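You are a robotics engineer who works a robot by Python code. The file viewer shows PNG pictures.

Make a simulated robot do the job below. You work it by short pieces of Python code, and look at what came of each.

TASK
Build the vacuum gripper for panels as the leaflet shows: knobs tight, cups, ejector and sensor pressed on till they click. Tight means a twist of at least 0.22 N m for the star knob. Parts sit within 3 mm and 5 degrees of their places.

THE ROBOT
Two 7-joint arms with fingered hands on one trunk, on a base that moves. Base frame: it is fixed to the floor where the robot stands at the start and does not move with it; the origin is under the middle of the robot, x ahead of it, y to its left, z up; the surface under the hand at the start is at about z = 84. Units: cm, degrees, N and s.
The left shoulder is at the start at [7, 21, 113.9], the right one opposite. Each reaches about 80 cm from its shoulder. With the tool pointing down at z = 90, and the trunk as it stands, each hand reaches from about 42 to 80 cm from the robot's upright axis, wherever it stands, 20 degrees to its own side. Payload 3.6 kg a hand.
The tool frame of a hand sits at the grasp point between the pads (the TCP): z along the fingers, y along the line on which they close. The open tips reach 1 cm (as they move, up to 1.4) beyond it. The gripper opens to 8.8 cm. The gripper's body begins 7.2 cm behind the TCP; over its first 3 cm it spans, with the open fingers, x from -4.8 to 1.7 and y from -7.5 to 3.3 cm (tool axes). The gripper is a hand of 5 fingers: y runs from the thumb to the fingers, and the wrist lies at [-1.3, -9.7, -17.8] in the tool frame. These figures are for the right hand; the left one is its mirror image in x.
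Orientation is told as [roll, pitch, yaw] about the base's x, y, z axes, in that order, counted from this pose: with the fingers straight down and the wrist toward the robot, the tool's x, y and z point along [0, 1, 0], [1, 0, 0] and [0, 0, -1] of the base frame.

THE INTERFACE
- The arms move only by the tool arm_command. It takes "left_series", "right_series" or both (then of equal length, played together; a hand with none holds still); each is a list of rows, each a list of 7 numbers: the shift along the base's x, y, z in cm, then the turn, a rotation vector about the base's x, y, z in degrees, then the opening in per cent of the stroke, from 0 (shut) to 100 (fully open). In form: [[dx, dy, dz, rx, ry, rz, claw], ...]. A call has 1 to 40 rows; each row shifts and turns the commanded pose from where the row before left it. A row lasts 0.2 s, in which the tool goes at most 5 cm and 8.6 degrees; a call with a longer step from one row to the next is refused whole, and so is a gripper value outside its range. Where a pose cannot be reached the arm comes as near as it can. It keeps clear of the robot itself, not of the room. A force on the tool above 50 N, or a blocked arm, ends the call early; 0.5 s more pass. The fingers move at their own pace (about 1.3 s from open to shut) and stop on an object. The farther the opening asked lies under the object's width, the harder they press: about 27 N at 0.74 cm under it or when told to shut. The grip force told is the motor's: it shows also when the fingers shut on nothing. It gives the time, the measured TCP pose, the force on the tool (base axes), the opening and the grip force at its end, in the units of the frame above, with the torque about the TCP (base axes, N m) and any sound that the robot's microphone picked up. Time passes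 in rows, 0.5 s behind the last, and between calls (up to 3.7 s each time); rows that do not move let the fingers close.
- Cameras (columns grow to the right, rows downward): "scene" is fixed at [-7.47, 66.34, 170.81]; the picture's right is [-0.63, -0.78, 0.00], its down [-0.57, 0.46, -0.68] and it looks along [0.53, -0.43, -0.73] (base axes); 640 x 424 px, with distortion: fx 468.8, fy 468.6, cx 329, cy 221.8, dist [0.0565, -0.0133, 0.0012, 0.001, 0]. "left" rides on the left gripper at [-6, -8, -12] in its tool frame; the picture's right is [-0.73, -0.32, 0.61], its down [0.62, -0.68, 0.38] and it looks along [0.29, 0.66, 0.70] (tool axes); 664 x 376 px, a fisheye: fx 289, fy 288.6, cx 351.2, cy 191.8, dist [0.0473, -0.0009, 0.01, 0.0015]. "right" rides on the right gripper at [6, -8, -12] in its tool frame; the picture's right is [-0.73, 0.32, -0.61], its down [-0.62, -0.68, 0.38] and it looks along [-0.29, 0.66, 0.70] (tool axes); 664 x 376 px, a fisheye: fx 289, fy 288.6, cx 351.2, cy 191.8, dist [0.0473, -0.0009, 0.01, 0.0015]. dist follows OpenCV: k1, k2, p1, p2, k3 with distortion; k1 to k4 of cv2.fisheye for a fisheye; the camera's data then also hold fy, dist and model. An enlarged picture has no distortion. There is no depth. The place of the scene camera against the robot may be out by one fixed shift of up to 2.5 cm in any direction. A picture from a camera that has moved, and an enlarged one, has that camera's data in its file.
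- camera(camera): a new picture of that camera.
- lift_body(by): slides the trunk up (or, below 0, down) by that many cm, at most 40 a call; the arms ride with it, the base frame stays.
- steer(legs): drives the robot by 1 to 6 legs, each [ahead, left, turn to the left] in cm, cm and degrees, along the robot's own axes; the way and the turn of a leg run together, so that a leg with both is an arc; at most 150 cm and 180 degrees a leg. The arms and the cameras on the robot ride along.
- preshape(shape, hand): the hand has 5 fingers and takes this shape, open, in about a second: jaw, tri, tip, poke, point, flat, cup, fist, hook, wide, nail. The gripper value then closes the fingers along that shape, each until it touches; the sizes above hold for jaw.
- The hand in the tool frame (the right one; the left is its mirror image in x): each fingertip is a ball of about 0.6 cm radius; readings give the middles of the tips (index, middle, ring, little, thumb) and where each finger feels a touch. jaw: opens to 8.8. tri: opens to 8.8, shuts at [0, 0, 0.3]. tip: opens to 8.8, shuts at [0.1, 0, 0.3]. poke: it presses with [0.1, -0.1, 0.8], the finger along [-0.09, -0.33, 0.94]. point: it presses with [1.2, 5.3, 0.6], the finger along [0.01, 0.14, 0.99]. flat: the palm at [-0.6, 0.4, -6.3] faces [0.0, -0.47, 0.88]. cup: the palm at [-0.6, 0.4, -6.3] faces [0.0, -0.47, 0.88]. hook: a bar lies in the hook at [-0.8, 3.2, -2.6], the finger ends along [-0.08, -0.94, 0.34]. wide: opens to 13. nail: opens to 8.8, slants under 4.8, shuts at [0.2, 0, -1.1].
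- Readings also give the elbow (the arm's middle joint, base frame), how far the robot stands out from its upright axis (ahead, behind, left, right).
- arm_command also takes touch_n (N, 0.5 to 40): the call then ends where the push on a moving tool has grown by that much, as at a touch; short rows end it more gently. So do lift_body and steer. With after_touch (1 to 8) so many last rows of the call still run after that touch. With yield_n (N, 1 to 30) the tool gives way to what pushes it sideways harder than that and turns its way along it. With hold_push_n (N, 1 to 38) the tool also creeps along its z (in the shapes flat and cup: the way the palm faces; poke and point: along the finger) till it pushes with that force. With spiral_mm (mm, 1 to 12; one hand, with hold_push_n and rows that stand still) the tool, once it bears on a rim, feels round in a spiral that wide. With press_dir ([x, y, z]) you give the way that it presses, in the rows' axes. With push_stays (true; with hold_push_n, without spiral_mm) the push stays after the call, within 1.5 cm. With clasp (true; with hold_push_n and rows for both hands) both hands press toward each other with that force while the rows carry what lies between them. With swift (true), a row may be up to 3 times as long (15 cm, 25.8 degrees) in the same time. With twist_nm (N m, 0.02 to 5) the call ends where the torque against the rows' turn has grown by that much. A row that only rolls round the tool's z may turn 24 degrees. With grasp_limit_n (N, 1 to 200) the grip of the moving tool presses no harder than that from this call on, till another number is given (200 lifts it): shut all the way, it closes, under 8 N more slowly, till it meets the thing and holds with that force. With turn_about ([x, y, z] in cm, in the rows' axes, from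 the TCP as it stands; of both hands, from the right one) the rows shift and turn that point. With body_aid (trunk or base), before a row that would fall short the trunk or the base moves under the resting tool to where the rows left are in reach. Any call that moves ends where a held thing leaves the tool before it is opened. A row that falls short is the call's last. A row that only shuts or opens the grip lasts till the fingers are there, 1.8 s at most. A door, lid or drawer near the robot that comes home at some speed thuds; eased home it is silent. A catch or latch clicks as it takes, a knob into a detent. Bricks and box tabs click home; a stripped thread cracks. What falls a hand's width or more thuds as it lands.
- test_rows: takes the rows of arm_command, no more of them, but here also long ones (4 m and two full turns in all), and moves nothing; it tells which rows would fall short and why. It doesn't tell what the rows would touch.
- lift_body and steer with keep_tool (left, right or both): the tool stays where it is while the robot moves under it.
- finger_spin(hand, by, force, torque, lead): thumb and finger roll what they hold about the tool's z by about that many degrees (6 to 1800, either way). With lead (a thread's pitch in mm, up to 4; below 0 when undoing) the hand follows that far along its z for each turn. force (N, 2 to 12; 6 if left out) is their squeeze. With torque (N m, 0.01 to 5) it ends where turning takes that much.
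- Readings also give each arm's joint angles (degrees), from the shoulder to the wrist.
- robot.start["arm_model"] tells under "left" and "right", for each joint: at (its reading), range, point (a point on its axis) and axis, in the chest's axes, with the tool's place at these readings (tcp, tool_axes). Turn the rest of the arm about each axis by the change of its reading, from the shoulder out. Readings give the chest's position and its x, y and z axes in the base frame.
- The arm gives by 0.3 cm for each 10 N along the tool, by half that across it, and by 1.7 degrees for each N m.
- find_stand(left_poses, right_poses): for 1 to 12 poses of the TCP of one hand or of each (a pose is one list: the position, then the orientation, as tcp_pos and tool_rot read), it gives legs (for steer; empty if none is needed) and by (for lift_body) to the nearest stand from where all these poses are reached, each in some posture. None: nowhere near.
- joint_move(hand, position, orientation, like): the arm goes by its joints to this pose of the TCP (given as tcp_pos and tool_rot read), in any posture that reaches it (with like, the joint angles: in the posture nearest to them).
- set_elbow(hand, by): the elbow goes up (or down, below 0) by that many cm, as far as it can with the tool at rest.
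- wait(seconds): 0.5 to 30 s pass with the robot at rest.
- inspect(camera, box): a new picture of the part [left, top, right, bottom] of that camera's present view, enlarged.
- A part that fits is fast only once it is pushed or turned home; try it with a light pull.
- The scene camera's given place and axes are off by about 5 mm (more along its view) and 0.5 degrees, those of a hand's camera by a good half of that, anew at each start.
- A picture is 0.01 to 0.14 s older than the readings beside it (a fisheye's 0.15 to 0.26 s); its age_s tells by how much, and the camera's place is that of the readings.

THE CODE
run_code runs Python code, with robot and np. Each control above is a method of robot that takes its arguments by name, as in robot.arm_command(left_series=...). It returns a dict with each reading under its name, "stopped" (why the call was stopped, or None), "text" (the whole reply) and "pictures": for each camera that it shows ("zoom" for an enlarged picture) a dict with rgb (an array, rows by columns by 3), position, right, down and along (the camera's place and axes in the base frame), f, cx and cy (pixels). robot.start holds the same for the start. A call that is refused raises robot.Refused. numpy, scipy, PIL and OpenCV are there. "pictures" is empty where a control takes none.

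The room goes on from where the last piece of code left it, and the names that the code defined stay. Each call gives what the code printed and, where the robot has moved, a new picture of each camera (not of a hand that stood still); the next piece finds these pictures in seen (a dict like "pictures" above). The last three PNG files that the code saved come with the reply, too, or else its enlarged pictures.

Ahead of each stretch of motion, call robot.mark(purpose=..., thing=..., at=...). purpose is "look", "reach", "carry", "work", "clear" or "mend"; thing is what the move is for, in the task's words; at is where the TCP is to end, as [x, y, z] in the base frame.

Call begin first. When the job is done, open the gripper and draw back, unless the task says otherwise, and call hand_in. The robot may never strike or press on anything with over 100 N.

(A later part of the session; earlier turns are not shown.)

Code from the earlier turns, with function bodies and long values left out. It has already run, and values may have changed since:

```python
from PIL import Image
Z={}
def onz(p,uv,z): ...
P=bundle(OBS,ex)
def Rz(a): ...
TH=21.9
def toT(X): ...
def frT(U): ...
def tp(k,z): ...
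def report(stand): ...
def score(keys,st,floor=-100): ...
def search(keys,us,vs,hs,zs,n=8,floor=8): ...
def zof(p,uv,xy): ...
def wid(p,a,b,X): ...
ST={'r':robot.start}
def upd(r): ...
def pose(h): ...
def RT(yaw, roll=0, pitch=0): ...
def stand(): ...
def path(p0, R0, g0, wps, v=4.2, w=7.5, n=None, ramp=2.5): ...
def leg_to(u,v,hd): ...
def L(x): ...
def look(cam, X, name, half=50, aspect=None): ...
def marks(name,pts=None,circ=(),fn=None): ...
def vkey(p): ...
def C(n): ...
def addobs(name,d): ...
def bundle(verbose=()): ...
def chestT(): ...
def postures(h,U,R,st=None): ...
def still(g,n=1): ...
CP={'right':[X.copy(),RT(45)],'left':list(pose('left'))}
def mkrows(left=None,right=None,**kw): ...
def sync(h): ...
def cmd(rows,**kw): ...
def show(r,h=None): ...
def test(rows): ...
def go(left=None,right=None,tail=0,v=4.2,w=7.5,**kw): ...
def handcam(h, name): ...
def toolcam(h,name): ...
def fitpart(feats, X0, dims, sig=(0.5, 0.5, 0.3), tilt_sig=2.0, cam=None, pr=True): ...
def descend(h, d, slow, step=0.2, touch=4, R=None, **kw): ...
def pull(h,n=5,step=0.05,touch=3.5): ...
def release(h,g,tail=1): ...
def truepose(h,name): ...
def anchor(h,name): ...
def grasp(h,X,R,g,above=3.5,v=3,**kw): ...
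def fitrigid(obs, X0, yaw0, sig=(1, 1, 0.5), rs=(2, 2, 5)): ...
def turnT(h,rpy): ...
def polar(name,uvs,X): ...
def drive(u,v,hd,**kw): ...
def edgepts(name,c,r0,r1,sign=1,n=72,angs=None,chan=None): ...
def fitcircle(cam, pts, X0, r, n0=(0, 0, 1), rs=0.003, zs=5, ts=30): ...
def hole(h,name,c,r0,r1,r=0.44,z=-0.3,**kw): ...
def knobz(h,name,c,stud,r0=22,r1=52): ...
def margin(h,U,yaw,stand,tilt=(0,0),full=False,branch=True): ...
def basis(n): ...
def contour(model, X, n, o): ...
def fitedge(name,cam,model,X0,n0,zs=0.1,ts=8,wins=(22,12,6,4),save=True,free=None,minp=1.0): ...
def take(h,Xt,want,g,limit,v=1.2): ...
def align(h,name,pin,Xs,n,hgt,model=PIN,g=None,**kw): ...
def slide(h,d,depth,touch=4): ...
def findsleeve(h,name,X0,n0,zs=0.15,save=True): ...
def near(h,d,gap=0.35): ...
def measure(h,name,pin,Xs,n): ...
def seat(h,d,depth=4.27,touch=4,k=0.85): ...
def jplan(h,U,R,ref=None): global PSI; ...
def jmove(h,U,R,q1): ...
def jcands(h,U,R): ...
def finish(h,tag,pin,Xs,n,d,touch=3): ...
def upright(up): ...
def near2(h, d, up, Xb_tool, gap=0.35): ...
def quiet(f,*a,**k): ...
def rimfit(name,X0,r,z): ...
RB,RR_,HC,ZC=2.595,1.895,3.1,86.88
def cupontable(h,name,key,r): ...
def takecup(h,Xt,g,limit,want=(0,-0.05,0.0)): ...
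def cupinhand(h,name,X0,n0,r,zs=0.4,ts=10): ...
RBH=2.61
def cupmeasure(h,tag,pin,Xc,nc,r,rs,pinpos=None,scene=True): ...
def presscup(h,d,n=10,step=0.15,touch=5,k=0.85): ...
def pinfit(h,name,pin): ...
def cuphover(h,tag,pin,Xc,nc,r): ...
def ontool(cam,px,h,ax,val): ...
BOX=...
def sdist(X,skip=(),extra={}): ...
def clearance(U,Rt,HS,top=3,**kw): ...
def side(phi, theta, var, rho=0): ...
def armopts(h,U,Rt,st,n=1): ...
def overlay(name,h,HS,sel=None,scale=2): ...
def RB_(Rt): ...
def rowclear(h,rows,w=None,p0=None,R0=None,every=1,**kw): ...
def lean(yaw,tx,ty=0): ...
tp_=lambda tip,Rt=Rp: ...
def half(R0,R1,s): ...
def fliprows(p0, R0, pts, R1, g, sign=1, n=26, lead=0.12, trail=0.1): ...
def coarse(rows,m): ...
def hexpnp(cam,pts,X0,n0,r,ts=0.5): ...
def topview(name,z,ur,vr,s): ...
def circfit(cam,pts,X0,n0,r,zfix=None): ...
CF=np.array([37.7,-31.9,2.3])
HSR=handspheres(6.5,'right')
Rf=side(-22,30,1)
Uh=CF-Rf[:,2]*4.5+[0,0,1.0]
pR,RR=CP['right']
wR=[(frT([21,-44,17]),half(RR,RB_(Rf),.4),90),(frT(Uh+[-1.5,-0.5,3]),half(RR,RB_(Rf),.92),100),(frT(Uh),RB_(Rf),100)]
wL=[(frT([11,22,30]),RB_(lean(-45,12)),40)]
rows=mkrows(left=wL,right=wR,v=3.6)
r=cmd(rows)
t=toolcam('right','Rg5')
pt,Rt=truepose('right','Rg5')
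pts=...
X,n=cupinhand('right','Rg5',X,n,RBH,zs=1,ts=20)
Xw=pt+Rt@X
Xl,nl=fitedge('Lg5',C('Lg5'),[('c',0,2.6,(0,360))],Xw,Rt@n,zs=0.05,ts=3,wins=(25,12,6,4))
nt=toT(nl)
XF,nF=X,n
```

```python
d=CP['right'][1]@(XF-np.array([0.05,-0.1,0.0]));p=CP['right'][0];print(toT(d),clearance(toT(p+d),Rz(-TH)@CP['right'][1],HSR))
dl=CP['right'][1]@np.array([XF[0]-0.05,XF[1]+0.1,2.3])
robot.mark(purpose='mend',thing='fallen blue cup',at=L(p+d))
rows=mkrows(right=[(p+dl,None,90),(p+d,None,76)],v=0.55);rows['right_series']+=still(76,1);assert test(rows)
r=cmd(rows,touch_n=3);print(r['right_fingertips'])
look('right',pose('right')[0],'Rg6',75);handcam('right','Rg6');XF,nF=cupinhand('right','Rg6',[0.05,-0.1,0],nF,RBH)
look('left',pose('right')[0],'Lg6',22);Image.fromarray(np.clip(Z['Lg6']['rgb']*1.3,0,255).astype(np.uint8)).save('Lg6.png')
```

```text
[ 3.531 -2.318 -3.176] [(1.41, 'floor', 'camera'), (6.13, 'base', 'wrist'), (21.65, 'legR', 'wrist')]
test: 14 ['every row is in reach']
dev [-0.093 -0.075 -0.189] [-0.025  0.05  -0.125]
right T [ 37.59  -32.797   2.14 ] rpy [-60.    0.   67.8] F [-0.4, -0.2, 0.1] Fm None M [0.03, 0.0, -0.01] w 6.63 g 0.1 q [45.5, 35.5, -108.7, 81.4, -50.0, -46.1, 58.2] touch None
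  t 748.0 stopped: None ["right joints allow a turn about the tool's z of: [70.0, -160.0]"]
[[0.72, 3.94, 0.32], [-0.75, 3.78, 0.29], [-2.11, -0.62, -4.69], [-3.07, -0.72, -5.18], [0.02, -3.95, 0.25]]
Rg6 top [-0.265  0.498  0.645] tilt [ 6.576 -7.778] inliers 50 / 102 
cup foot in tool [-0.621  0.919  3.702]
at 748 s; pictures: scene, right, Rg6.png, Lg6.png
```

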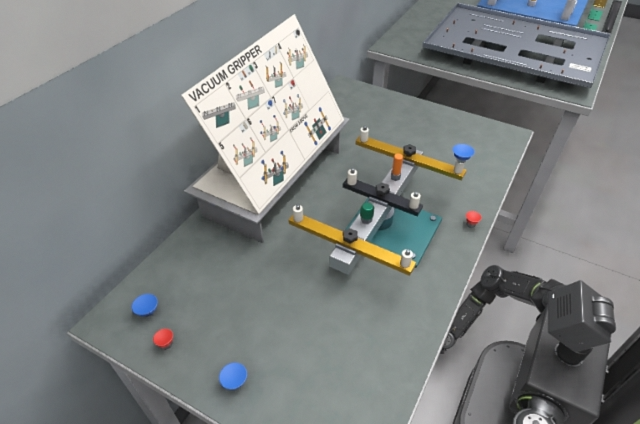

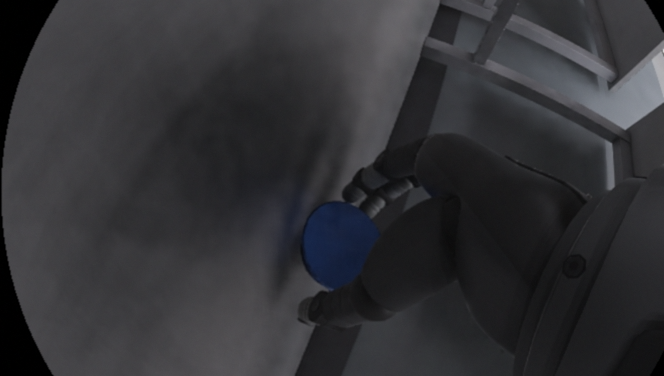

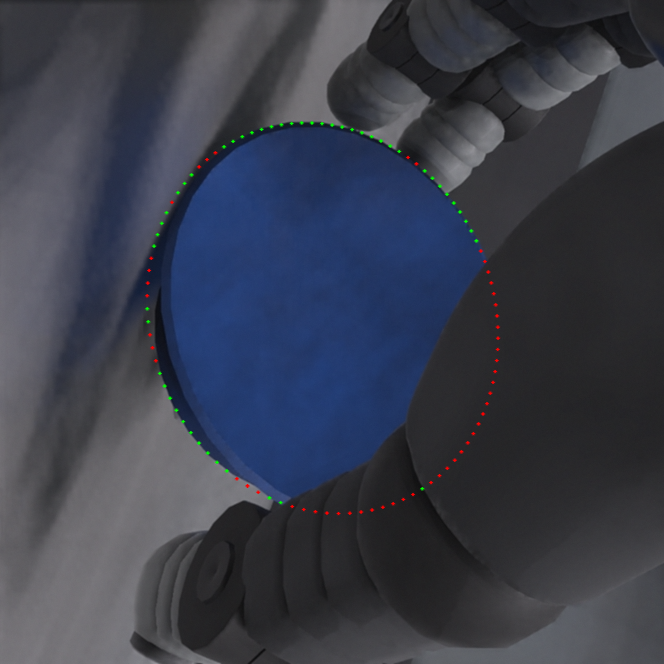

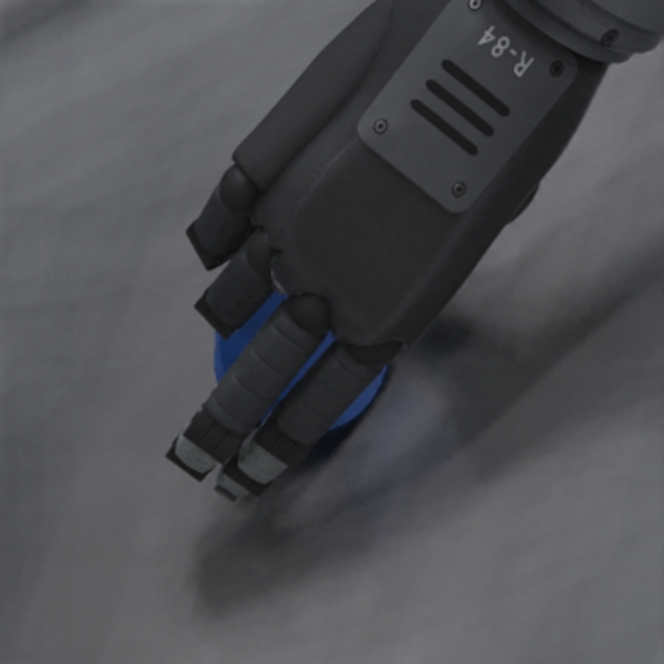

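```python
t=toolcam('right','Rg6');pts=np.array([(310,123),(250,138),(200,178),(170,235),(161,290),(170,365),(200,432),(245,480),(280,502),(400,152),(447,193),(484,255)],float)
X,n,e=circfit(t,pts,np.array([0,0,0.]),np.array([.06,0,-1]),RBH);print(X,np.degrees(n[:2]),e)
keep=Z['Rg6']['rgb'];Z['Rg6']['rgb']=np.clip((keep/255.)**0.6*300,0,255).astype(np.uint8)
XF,nF=fitedge('Rg6',t,[('c',0,RBH,(0,360)),('c',0,RBH,(3.5,363.5))],X,n/np.linalg.norm(n),zs=0.3,ts=5,wins=(4,3,3))
```

```text
[-0.315  0.398  0.423] [ 3.529 -5.815] 0.00658913239694001
Rg6 top [-0.352  0.401  0.422] tilt [ 3.132 -5.205] inliers 49 / 102
at 748 s; pictures: Rg6.png
```

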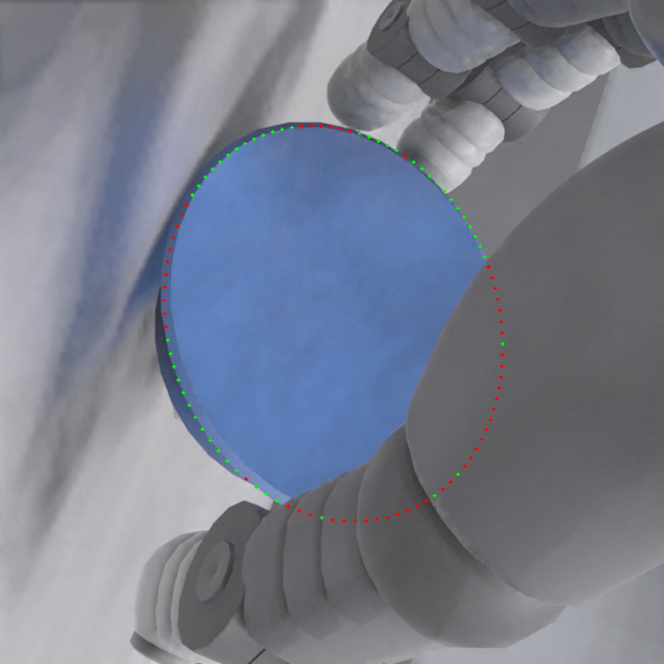

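```python
d=CP['right'][1]@np.array([-0.15,0.3,0.22])
r=cmd({'right_series':[L([*d,0,0,0,70])]+still(70,1)+still(0,1)+still(0,3)},grasp_limit_n=7);print(r['right_fingertips'])
def shot(h,name,half=75,gamma=0.65):
    look(h,pose(h)[0],name,half);handcam(h,name);Image.fromarray(np.clip((Z[name]['rgb']/255.)**gamma*280,0,255).astype(np.uint8)).save(name+'.png')
shot('right','Rg7')
r=upd(robot.wait(seconds=2));show(r,'right');print(r['right_fingertips']);shot('right','Rg8')
```

```text
dev [-0.016 -0.056 -0.061] [-0.019  0.038 -0.094]
right T [ 38.006 -32.62    2.24 ] rpy [-60.    0.   67.8] F [0.5, 1.0, -0.3] Fm [0.07, -0.2, -0.1] M [0.01, -0.03, 0.0] w 3.83 g 7.0 q [45.7, 35.1, -108.5, 80.9, -49.6, -45.7, 58.0] touch [[0.65, 2.31, -0.22], [-0.5, 1.98, -0.01], None, None, [0.02, -2.61, -0.68]]
  t 750.7 stopped: None ["right joints allow a turn about the tool's z of: [70.0, -160.0]"]
[[0.67, 2.35, 0.29], [-0.74, 2.22, 0.36], [-2.05, -0.61, -5.22], [-2.92, -0.59, -5.82], [-0.03, -2.72, 0.18]]
right T [ 38.006 -32.62    2.24 ] rpy [-60.    0.   67.8] F [-0.8, -0.5, 0.0] Fm [-0.12, 0.12, -0.09] M [-0.01, -0.03, -0.02] w 3.81 g 6.9 q [45.7, 35.1, -108.5, 80.9, -49.6, -45.7, 58.0] touch [[0.74, 2.26, -0.28], [-0.48, 2.01, 0.22], None, None, [0.04, -2.63, -0.58]]
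  t 752.7 stopped: None []
[[0.67, 2.35, 0.29], [-0.74, 2.22, 0.36], [-2.18, -0.43, -5.51], [-3.13, -0.38, -5.89], [-0.03, -2.72, 0.18]]
at 753 s; pictures: scene, right, Rg7.png, Rg8.png
```

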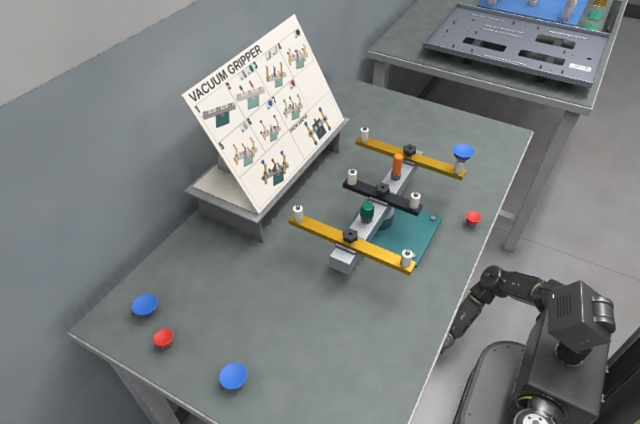

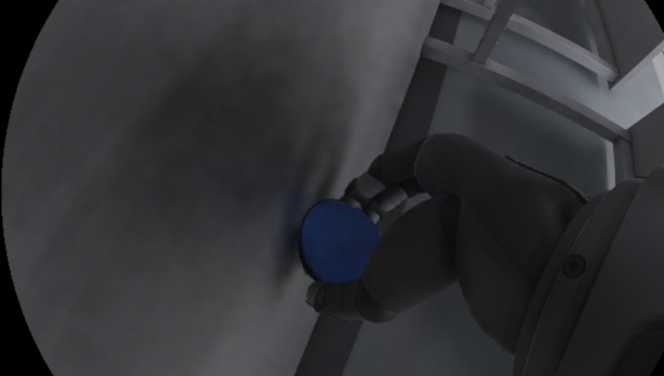

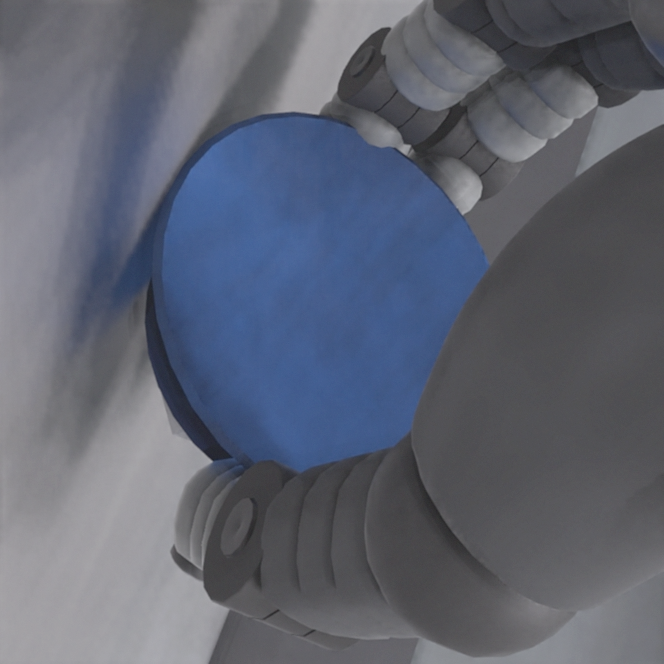

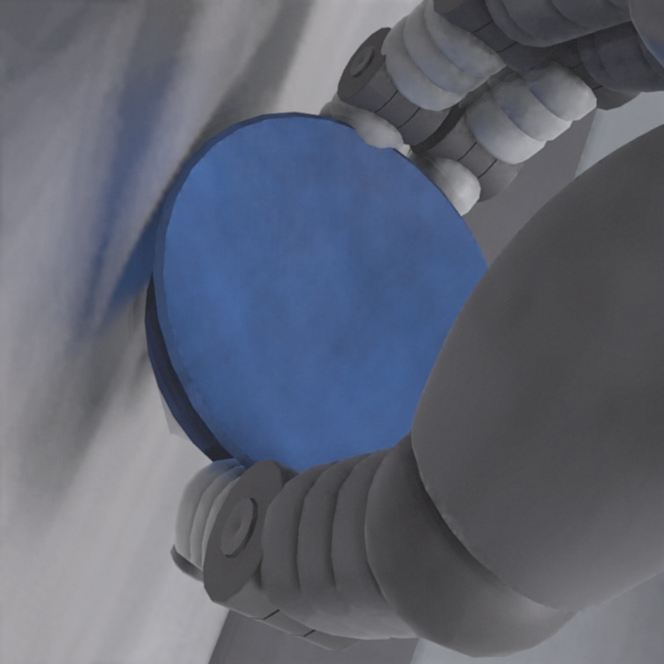

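```python
p,R=CP['right'];robot.mark(purpose='mend',thing='fallen blue cup',at=L(frT([33,-35,6])))
rows=mkrows(right=[(p+[0,0,1.3],R,None),(frT([35.5,-34,5.2]),half(R,RT(65),.5),None),(frT([33,-35,6]),RT(65),None)],v=1.0,w=5.5);rows['right_series']+=still(0,1);print(rowclear('right',rows,w=4.5,every=30));assert test(rows)
r=cmd(rows);print(r['right_fingertips']);shot('right','Rg9')
r=upd(robot.wait(seconds=4));show(r,'right');print(r['right_fingertips']);shot('right','Rga')
for n_ in('Rg9','Rga'): XF,nF=cupinhand('right',n_,[0.15,-0.1,-0.4],[0.0,0.03,-1.],RBH)
```

```text
0 [ 38.  -32.6   2.5] [(1.57, 'floor', 'camera'), (6.46, 'base', 'wrist')]
15 [ 33. -35.   6.] [(5.1, 'floor', 'thumb'), (12.8, 'base', 'camera')]
1.57
test: 16 ['every row is in reach']
dev [ 0.12   0.066 -0.08 ] [ 0.1   -0.005 -0.1  ]
right T [ 33.12  -34.934   5.92 ] rpy [-0.  -0.1 64.9] F [-0.2, 0.0, -0.5] Fm None M [0.04, 0.01, 0.03] w 3.75 g 6.7 q [83.8, 37.2, -142.5, 86.2, 19.5, 7.7, 57.8] touch [[0.69, 2.25, -0.28], [-0.56, 1.94, 0.25], None, None, [0.04, -2.57, -0.65]]
  t 756.3 stopped: None ["right joints allow a turn about the tool's z of: [100.0, -280.0]"]
[[0.67, 2.35, 0.29], [-0.74, 2.22, 0.36], [-2.18, -0.43, -5.51], [-3.13, -0.38, -5.89], [0.08, -2.66, 0.13]]
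right T [ 33.126 -34.947   5.92 ] rpy [-0.  -0.1 64.9] F [0.4, 1.2, 0.1] Fm [-0.01, 0.05, -0.15] M [0.02, 0.0, 0.0] w 3.75 g 7.0 q [83.9, 37.2, -142.5, 86.2, 19.5, 7.6, 57.7] touch [[0.7, 2.33, -0.23], [-0.59, 1.85, 0.2], None, None, [0.02, -2.64, -0.7]]
  t 760.3 stopped: None []
[[0.67, 2.35, 0.29], [-0.62, 2.18, 0.24], [-2.18, -0.43, -5.51], [-3.13, -0.38, -5.89], [0.08, -2.66, 0.13]]
Rg9 top [ 0.215 -0.025 -0.385] tilt [4.229 2.376] inliers 58 / 102 
cup foot in tool [-0.013 -0.153  2.706]
Rga top [ 0.15   0.011 -0.334] tilt [4.971 1.873] inliers 61 / 102 
cup foot in tool [-0.118 -0.09   2.754]
at 760 s; pictures: scene, right, Rg9.png, Rga.png
```

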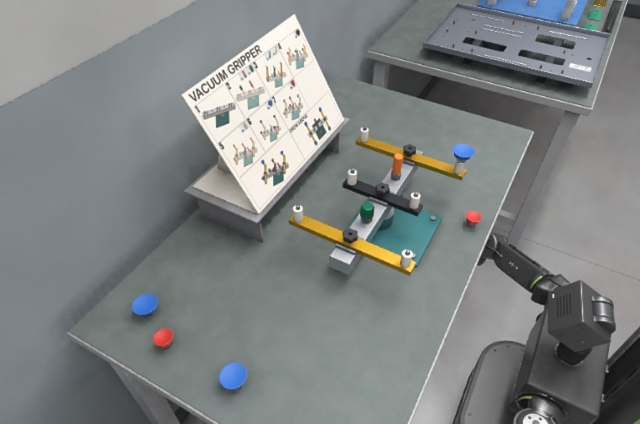

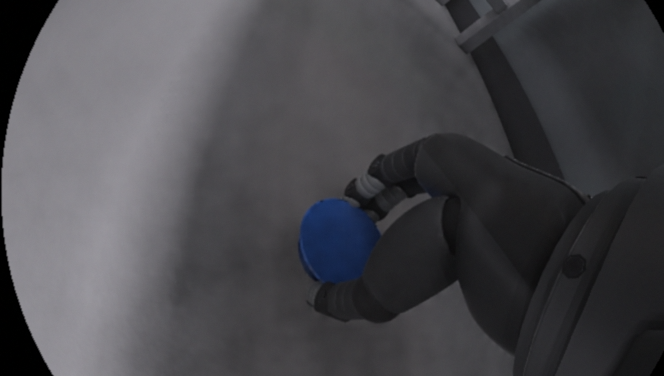

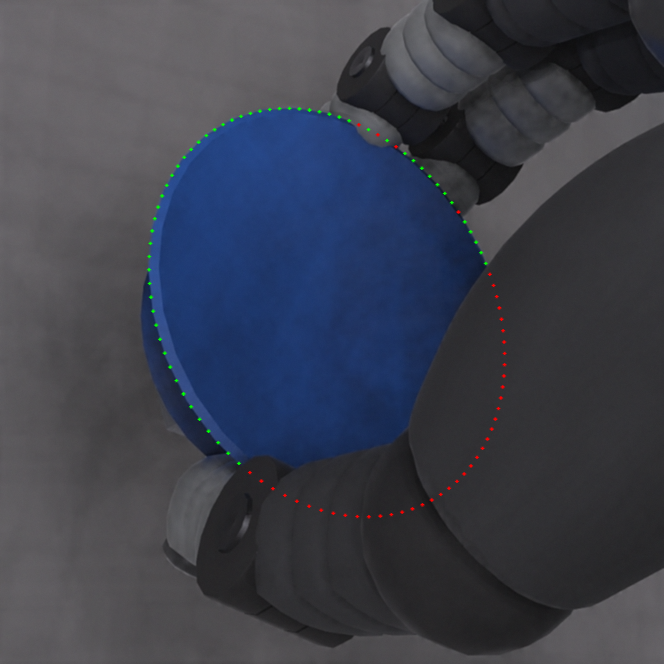

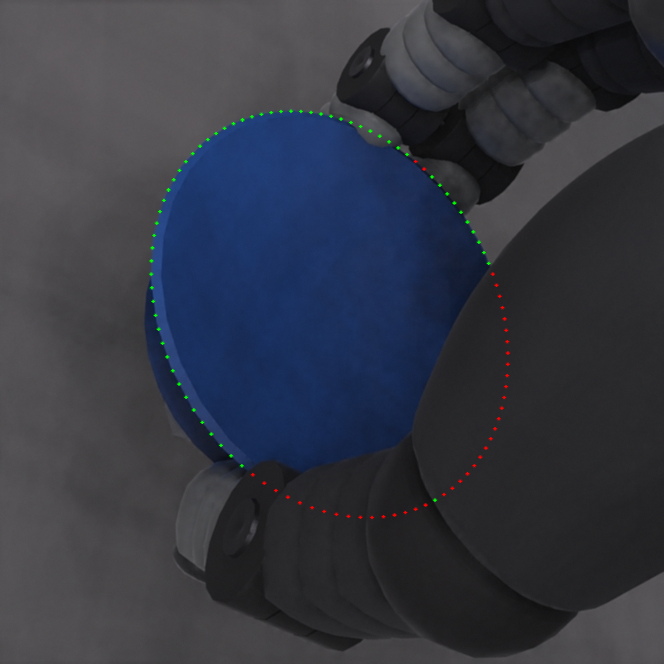

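```python
print(toT(ST['r']['right_elbow']));p,R=CP['right'];dz=np.array([0,0,-60.8])
for out,yaw in(([10,-55,19],62),([10,-52,14],62),([10,-55,25],70)):
    r1=path(p,R,0,[(frT([22,-46,12]),RT(65),0),(frT(out),RT(yaw),0)])
    for y2 in(65,80):
        r2=path(frT(out),RT(yaw),0,[(frT(np.array([10,-62,98])+dz),RT(60),0),(frT(np.array([22,-50,107])+dz),RT(60),0),(frT(np.array([28,-20,107])+dz),RT(y2),0),(frT(np.array([32.3,2.9,104])+dz),RT(y2),0),(frT(np.array([32.3,2.9,99.5])+dz),RT(y2),0)],v=6)
        print(out,y2,end=' ');test({'right_series':r1+r2})
```

```text
[ 18.194 -55.2    47.99 ]
[10, -55, 19] 65 test: 31 ['every row is in reach']
[10, -55, 19] 80 test: 31 ['every row is in reach']
[10, -52, 14] 65 test: 31 ['every row is in reach']
[10, -52, 14] 80 test: 31 ['every row is in reach']
[10, -55, 25] 65 test: 31 ['every row is in reach']
[10, -55, 25] 80 test: 31 ['every row is in reach']
at 760 s; pictures: scene
```

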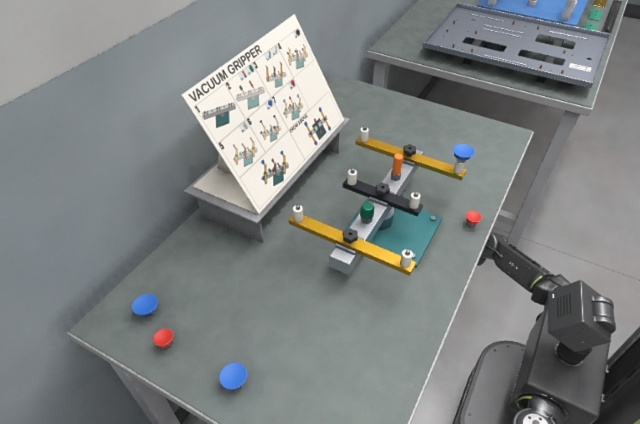

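```python
robot.mark(purpose='mend',thing='fallen blue cup',at=L(frT([10,-45,22])))
r=drive(-13.8,-7.3,0.1);assert not r['stopped'];print(toT(r['right_elbow']))
BOX['base']=((-40,9),(-29,14),(0,20))
rows=mkrows(right=[(frT([22,-36,12]),RT(65),0),(frT([10,-45,22]),RT(62),0)],left=[(frT([8,32,34]),RT(-35),40)],v=2.6);rows['right_series']+=still(0,1);rows['left_series']+=still(40,1);print(rowclear('right',rows,w=4.5,every=4));assert test(rows)
r=cmd(rows);print(toT(r['right_elbow']),toT(r['left_elbow']),r['text'].split('stands out')[1][:30]);shot('right','Rgb');XF,nF=cupinhand('right','Rgb',XF,nF,RBH)
```

```text
left T [11.245 32.21  29.93 ] rpy [  0.  -11.6 -44.7] F [-0.2, -0.4, 0.4] Fm None M [0.05, -0.04, 0.02] w 3.52 g 0.0 q [77.3, 130.0, -100.9, 129.0, 134.5, -43.0, -76.1] touch None
right T [ 33.    -25.046   5.92 ] rpy [-0.1 -0.1 65. ] F [-0.4, 0.3, -1.0] Fm None M [-0.03, 0.01, -0.03] w 3.75 g 7.2 q [83.9, 37.2, -142.5, 86.2, 19.5, 7.6, 57.7] touch [[0.71, 2.28, -0.18], [-0.6, 1.86, 0.25], None, None, [-0.04, -2.58, -0.64]]
  t 761.7 stopped: None []
stand (np.float64(-14.2), np.float64(-7.1), 0.3, 53.05)
[ 18.089 -45.328  47.77 ]
0 [ 32.7 -25.4   6.1] [(5.15, 'floor', 'thumb'), (12.49, 'base', 'camera')]
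4 [ 26.7 -31.7   9.1] [(8.19, 'floor', 'thumb'), (9.84, 'base', 'camera')]
8 [ 19.8 -37.9  13.5] [(11.05, 'legR', 'wrist'), (11.74, 'base', 'index')]
12 [ 13.  -43.   19.1] [(10.01, 'legR', 'wrist'), (11.21, 'base', 'index')]
16 [ 10. -45.  22.] [(11.31, 'legR', 'wrist'), (12.78, 'base', 'index')]
5.15
test: 17 ['every row is in reach']
dev [-0.164 -0.014  0.14 ] [ 0.389 -0.091 -0.2  ]
dev [-0.109 -0.05  -0.12 ] [ 0.078 -0.209 -0.   ]
left T [ 7.836 31.986 34.14 ] rpy [  0.4   0.  -35.2] F [0.1, -0.6, 0.0] Fm None M [-0.02, 0.0, 0.01] w 3.52 g 0.1 q [63.7, 139.8, -84.4, 139.8, 126.3, -40.1, -55.0] touch None
right T [  9.891 -45.05   21.88 ] rpy [-0.2 -0.1 62. ] F [-0.6, -0.6, -0.1] Fm None M [0.0, -0.03, -0.02] w 3.75 g 7.2 q [86.7, 119.3, -116.9, 126.8, -68.1, 47.3, 106.2] touch [[0.63, 2.3, -0.27], [-0.64, 1.91, 0.07], None, None, [-0.12, -2.59, -0.65]]
  t 765.4 stopped: None ["left joints allow a turn about the tool's z of: [170.0, -10.0]", "right joints allow a turn about the tool's z of: [30.0, -70.0]"]
[-19.84  -56.217  52.31 ] [-26.276  35.632  62.94 ] : [29.4, 26.7, 51.6, 55.6]
che
Rgb top [ 0.163 -0.073 -0.498] tilt [4.323 2.479] inliers 59 / 102 
cup foot in tool [-0.071 -0.207  2.592]
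at 765 s; pictures: scene, right, left, Rgb.png
```

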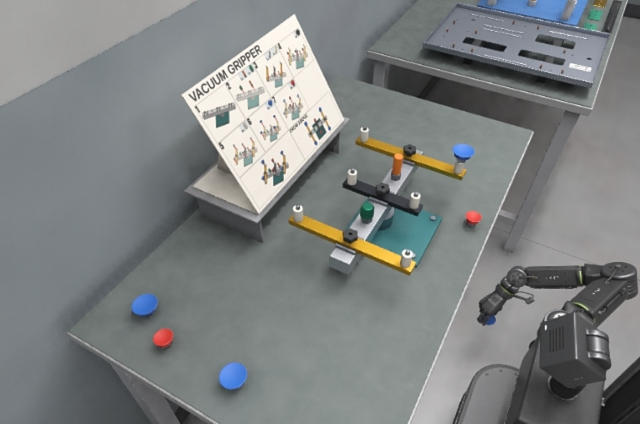

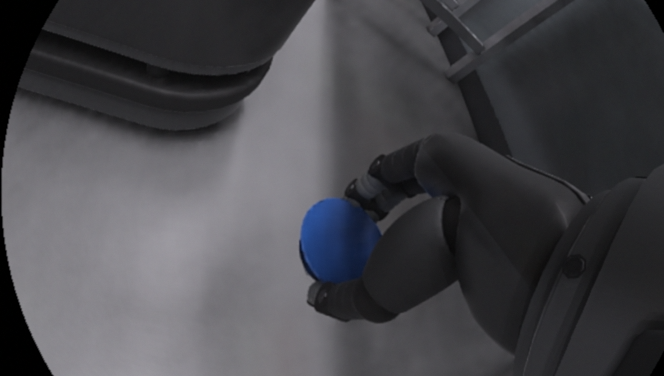

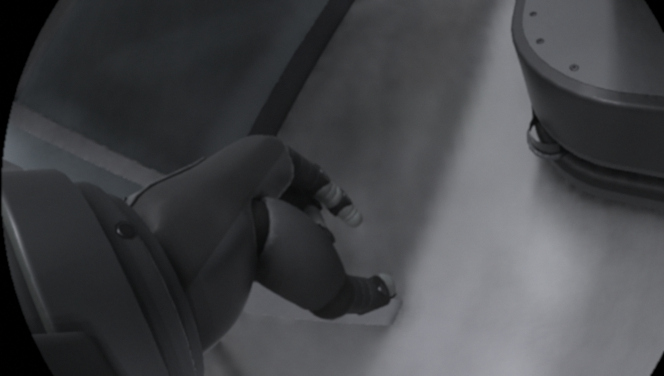

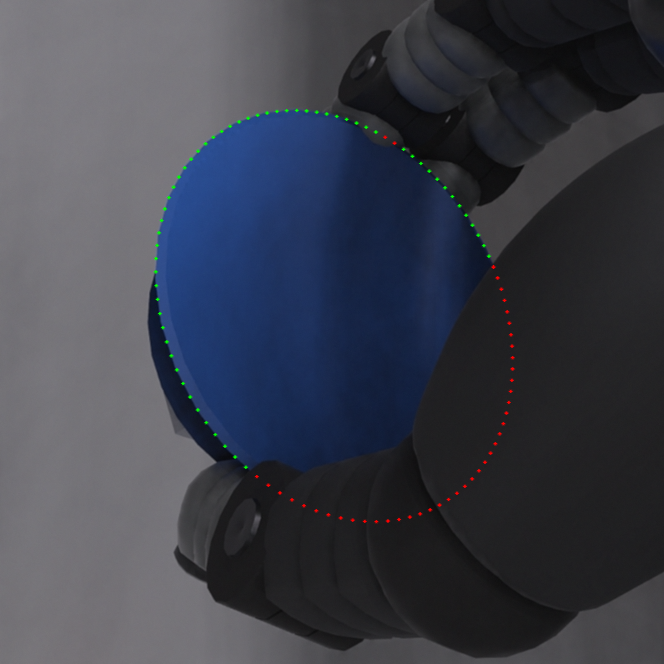

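```python
robot.mark(purpose='mend',thing='fallen blue cup',at=L(pose('right')[0]+[0,0,61]))
r=upd(robot.lift_body(by=40));show(r,'right');assert not r['stopped']
r=upd(robot.lift_body(by=21));show(r);sync('left');sync('right');print(stand())
shot('right','Rgc');XF,nF=cupinhand('right','Rgc',XF,nF,RBH)
p,R=CP['right']
for y2 in(50,65,80):
    Rh=upright(RT(y2)@nF)@RT(y2);XR=P['LN']+[0,0,2.5+HC]-Rh@XF
    r2=path(p,R,0,[(frT([10.5,-50,97]),RT(60),0),(frT([20,-40,106.5]),RT(60),0),(frT([28,-12,106.5]),Rh,0),(XR,Rh,0),(XR-[0,0,4],Rh,0)],v=3.5)
    print(y2,end=' ');test({'right_series':r2})
```

```text
right T [  9.894 -44.987  61.71 ] rpy [-0.2 -0.1 61.9] F [-0.4, -0.4, -0.1] Fm None M [-0.01, 0.0, -0.02] w 3.74 g 7.5 q [86.2, 119.2, -116.7, 126.8, -67.9, 46.8, 106.1] touch [[0.6, 2.21, -0.21], [-0.53, 1.85, 0.16], None, None, [0.06, -2.59, -0.77]]
  t 770.6 stopped: None []
left T [ 7.88  31.935 94.95 ] rpy [  0.4   0.  -35.2] F [0.4, 0.0, -0.2] Fm None M [0.0, 0.01, 0.03] w 3.52 g 0.0 q [63.5, 139.9, -84.2, 139.8, 126.6, -40.1, -55.2] touch None
right T [  9.893 -45.018  82.75 ] rpy [-0.2 -0.1 61.9] F [-0.3, -1.1, 0.0] Fm None M [-0.02, 0.0, 0.02] w 3.73 g 6.9 q [86.6, 119.4, -116.8, 126.8, -68.1, 47.3, 106.3] touch [[0.56, 2.24, -0.25], [-0.57, 1.8, 0.2], None, None, [-0.09, -2.58, -0.7]]
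  t 773.8 stopped: None []
(np.float64(-14.2), np.float64(-7.1), 0.3, 114.0)
Rgc top [ 0.21  -0.082 -0.524] tilt [3.266 2.668] inliers 61 / 102 
cup foot in tool [ 0.033 -0.226  2.569]
50 test: 27 ['right hand would fall short: row 19, 20, 21, 22, 23, 24, 25, 27 (row 19: joint 2, 7 at its end (1 is at the shoulder); short by 1.7 cm and 1.0 degrees; another posture of the arm reaches the last pose; with body_aid the robot looks for a place from which the rows are in reach)']
65 test: 27 ['every row is in reach']
80 test: 27 ['every row is in reach']
at 774 s; pictures: scene, right, left, Rgc.png
```

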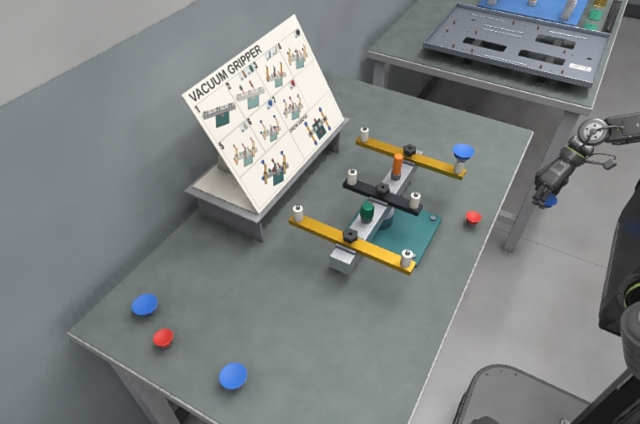

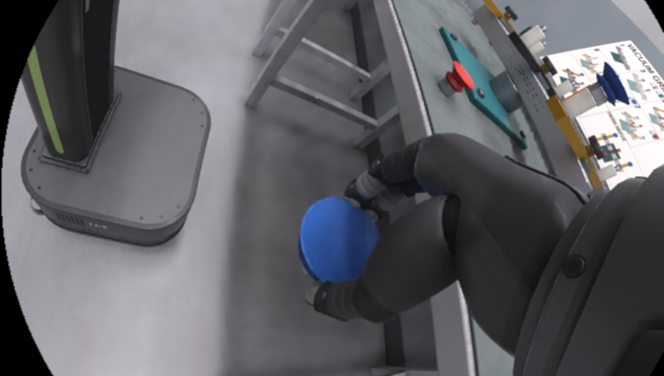

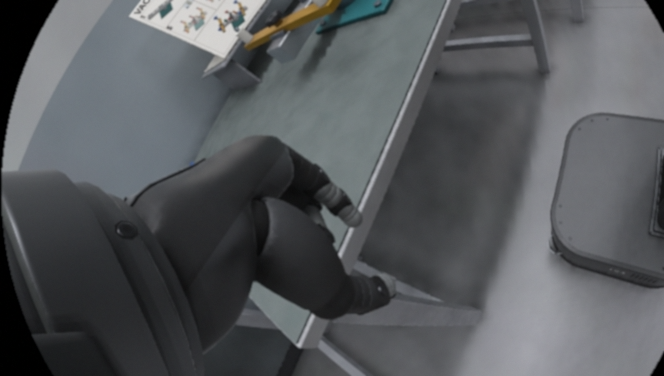

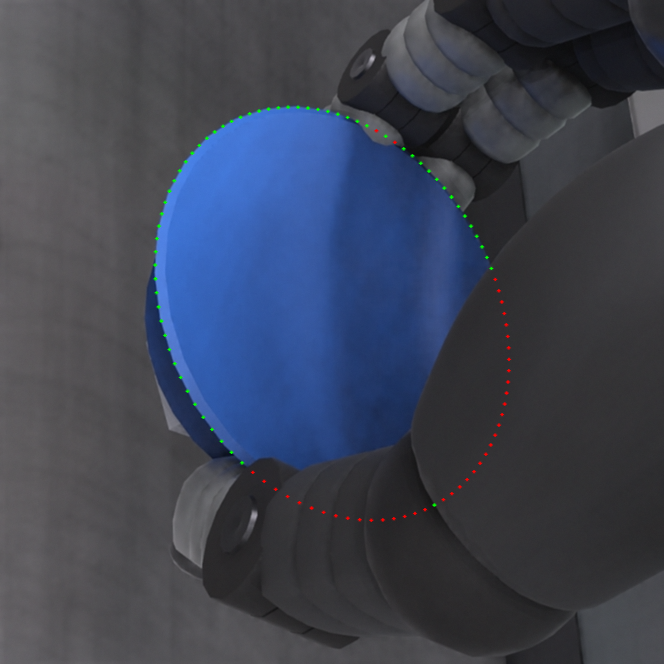

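```python
Rh=upright(RT(80)@nF)@RT(80);XR=P['LN']+[0,0,2.5+HC]-Rh@XF
rows=mkrows(right=[(frT([11,-49,95]),RT(62),0),(frT([20,-40,106]),RT(66),0),(frT([28,-12,106]),Rh,0),(XR,Rh,0)],v=3.0);rows['right_series']+=still(0,1);print(rowclear('right',rows,w=4.5,every=6));assert test(rows)
robot.mark(purpose='carry',thing='blue cup',at=L(XR))
r=cmd(rows);print(toT(r['right_elbow']))
XcR,ncR,dR,upR,XpLN,offL=cuphover('right','e1','LN',XF,nF,RBH)
```

```text
0 [  9.8 -45.3  83.3] [(6.29, 'table', 'little'), (18.57, 'legR', 'little')]
6 [ 12.7 -48.4  98.6] [(14.98, 'table', 'index'), (19.6, 'RN', 'index')]
12 [ 21.4 -36.2 106. ] [(8.45, 'RN', 'index'), (13.49, 'barR', 'index')]
18 [ 26.1 -19.  106. ] [(9.52, 'RN', 'thumb'), (11.66, 'MN', 'index')]
24 [ 31.   -2.  104.6] [(5.62, 'LN', 'index'), (9.82, 'barL', 'index')]
28 [ 32.5   2.9 103.5] [(4.3, 'LN', 'thumb'), (8.4, 'barL', 'thumb')]
4.3
test: 29 ['every row is in reach']
dev [ 0.051  0.015 -0.078] [-0.074  0.014  0.078]
right T [ 32.554   2.962 103.38 ] rpy [ 3.3 -2.6 80. ] F [0.1, 0.6, -0.7] Fm None M [0.01, 0.01, -0.01] w 3.69 g 6.8 q [103.0, 18.2, -94.1, 93.3, -69.7, 50.2, 172.7] touch [[0.69, 2.17, -0.17], [-0.63, 1.88, 0.08], None, None, [0.03, -2.48, -0.62]]
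  t 780.5 stopped: None ["right joints allow a turn about the tool's z of: [0.0, -50.0]"]
[ 22.568 -35.338 120.69 ]
Re1p top [28.884 14.698 98.384] tilt [ 0.021 -0.112] inliers 75 / 81 
Re1p top [28.844 14.664 98.385] tilt [0.009 0.003] inliers 85 / 103 
sleeve [32.282  2.864 98.384] pin [32.232  2.848 98.385] known [32.307  2.873 98.389]
Re1c top [ 0.159 -0.029 -0.572] tilt [3.733 2.859] inliers 57 / 102 
cup foot in tool [-0.043 -0.183  2.519]
foot [ 32.362   2.929 101.02 ] lean [-0.217  0.287] move [-0.13  -0.081 -2.635]
at 781 s; pictures: scene, right, Re1p.png, Re1c.png
```

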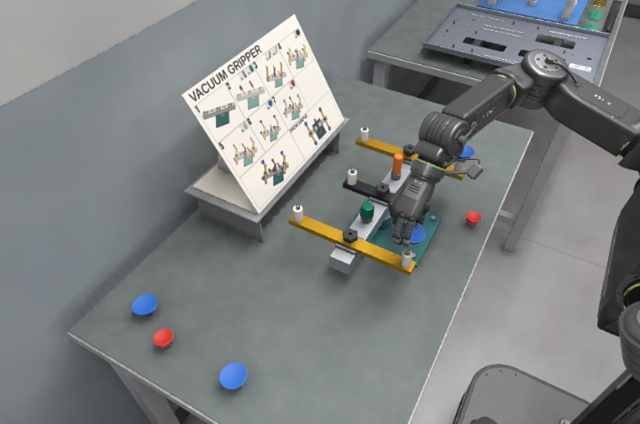

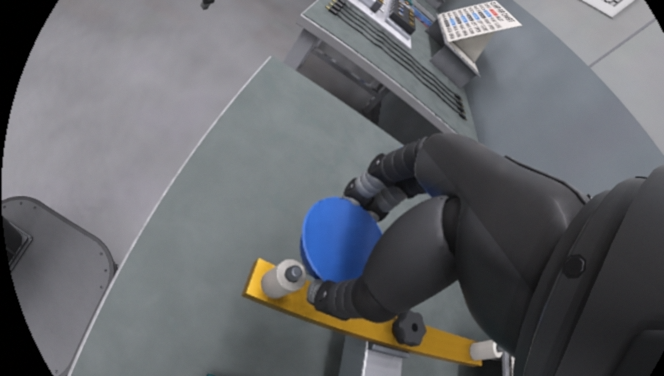

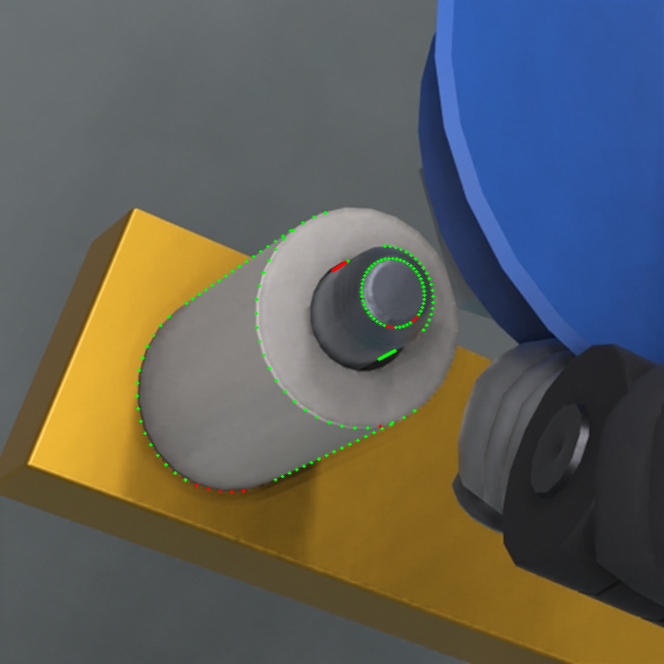

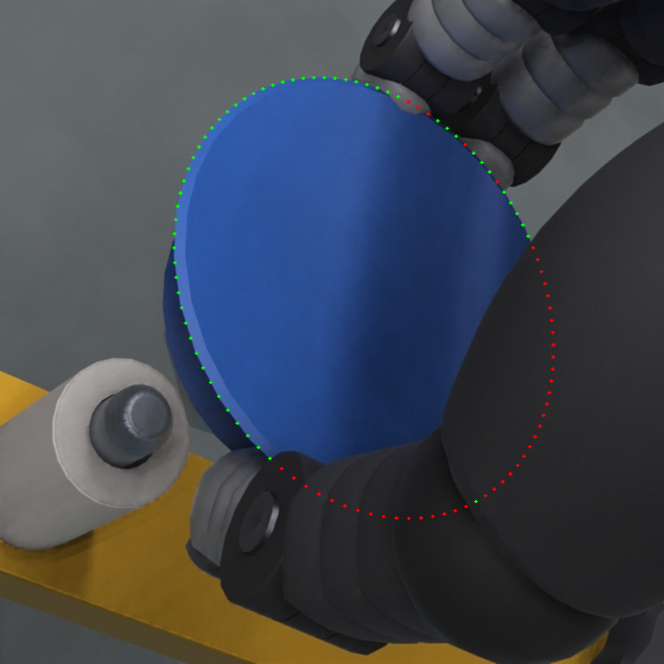

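```python
p=CP['right'][0];tgt=p+dR+[0,0,0.38]
go(right=[(p+(tgt-p)*[1,1,.55],None,None),(tgt,None,None)],v=0.7,tail=1)
XcR,ncR,dR,upR=cupmeasure('right','e2','LN',XcR,ncR,RBH,RB,XpLN)
```

```text
test: 7 ['every row is in reach']
dev [-0.058  0.173  0.126] [-0.055  0.01   0.058]
right T [ 32.327   3.042 101.31 ] rpy [ 3.3 -2.6 80. ] F [0.0, -0.2, 0.2] Fm None M [0.0, -0.01, 0.02] w 3.69 g 6.7 q [102.8, 18.4, -97.8, 94.8, -70.1, 46.3, 172.6] touch [[0.69, 2.22, -0.11], [-0.57, 1.8, 0.06], None, None, [0.01, -2.51, -0.64]]
  t 782.3 stopped: None ["right joints allow a turn about the tool's z of: [0.0, -60.0]"]
Re2 top [ 0.161 -0.027 -0.566] tilt [3.558 2.985] inliers 60 / 102 
cup foot in tool [-0.032 -0.188  2.526]
Re2 top [28.911 14.833 98.388] tilt [ 0.012 -0.003] inliers 51 / 53 
hand cam: sleeve [32.357  2.979 98.388] known [32.307  2.873 98.389] rim [ 32.219   2.951 101.818] foot [32.222  2.926 98.716] lean [-0.053  0.466] move to sleeve [ 0.135  0.054 -0.328] ('move to pin', array([ 0.01 , -0.078, -0.332]))
Se2 top [28.992 14.759 98.389] tilt [-0. -0.] inliers 36 / 53 
Se2 top [ 28.766  14.601 101.818] tilt [0.31  0.452] inliers 29 / 51 
scene: sleeve [32.405  2.88  98.389] rim [ 32.136   2.818 101.818] lean [0.457 0.304] move [ 0.294  0.078 -0.328]
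at 782 s; pictures: scene, right, Re2.png, Se2.png
```

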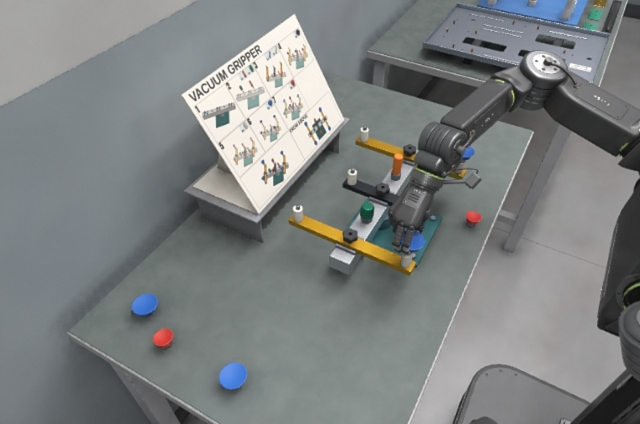

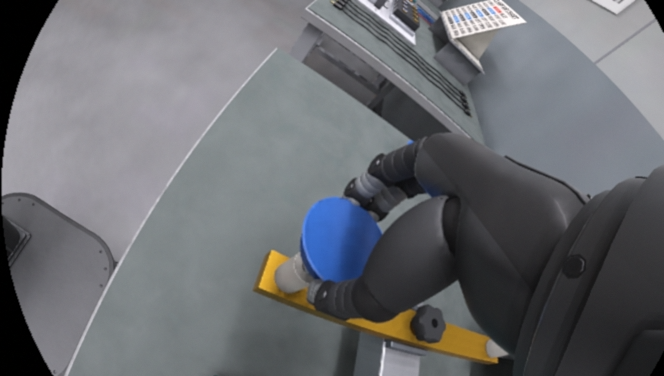

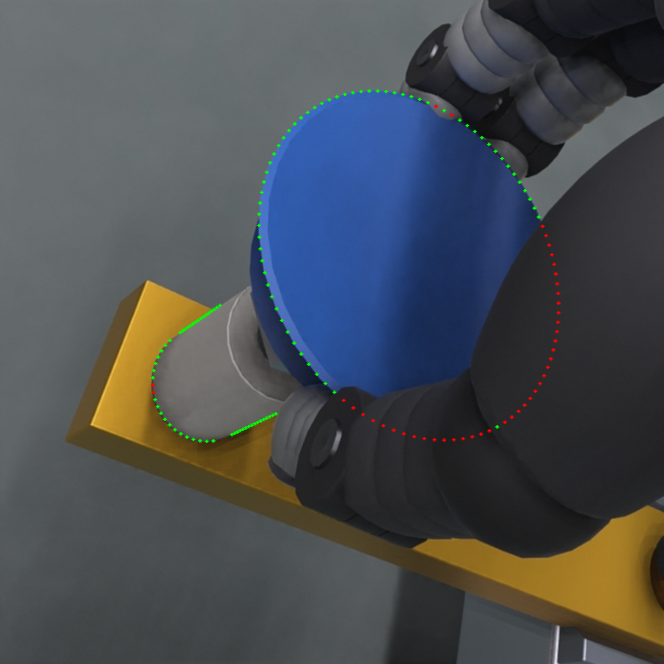

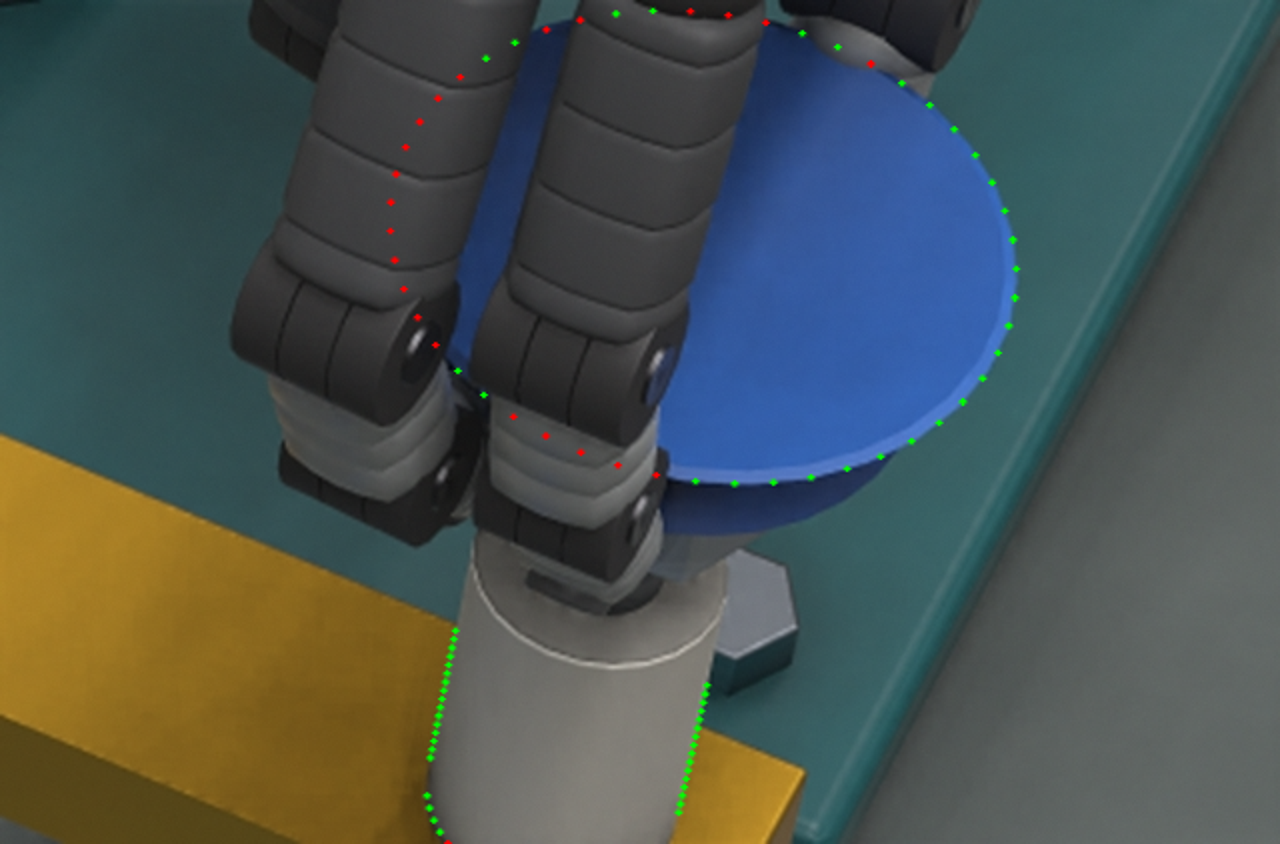

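```python
robot.mark(purpose='work',thing='blue cup',at=L(pose('right')[0]-[0,0,1.2]))
r=presscup('right',frT([0.16,0.04,-0.33]),n=7,touch=3.5)
XcR,ncR,dR,upR=cupmeasure('right','e3','LN',XcR,ncR,RBH,RB,XpLN)
```

```text
dev [-0.071  0.033  0.145] [-0.062  0.106  0.048]
right T [ 32.431   2.978 100.31 ] rpy [ 3.4 -2.6 80. ] F [-0.6, 0.8, 0.3] Fm None M [0.0, 0.06, -0.01] w 3.69 g 6.9 q [101.9, 18.3, -98.3, 94.5, -70.7, 45.6, 172.3] touch [[0.69, 2.18, -0.21], [-0.54, 1.87, 0.07], None, None, [-0.01, -2.6, -0.71]]
  t 784.4 stopped: None ["right joints allow a turn about the tool's z of: [0.0, -60.0]"]
hand went past the tip by 0.67
Re3 top [ 0.176 -0.045 -0.605] tilt [4.303 3.022] inliers 60 / 102 
cup foot in tool [-0.057 -0.209  2.483]
Re3 top [28.964 14.699 98.387] tilt [ 0.008 -0.001] inliers 47 / 53 
hand cam: sleeve [32.356  2.835 98.387] known [32.307  2.873 98.389] rim [ 32.247   2.824 101.03 ] foot [32.291  2.794 97.929] lean [-0.806  0.543] move to sleeve [0.065 0.04  0.458] ('move to pin', array([-0.059,  0.053,  0.456]))
Se3 top [29.    14.736 98.389] tilt [0.003 0.002] inliers 36 / 53 
Se3 top [ 28.83   14.781 101.031] tilt [2.981 1.337] inliers 30 / 51 
scene: sleeve [32.404  2.856 98.389] rim [ 32.262   2.961 101.031] lean [3.264 0.128] move [ 0.318 -0.098  0.454]
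at 784 s; pictures: scene, right, Re3.png, Se3.png
```

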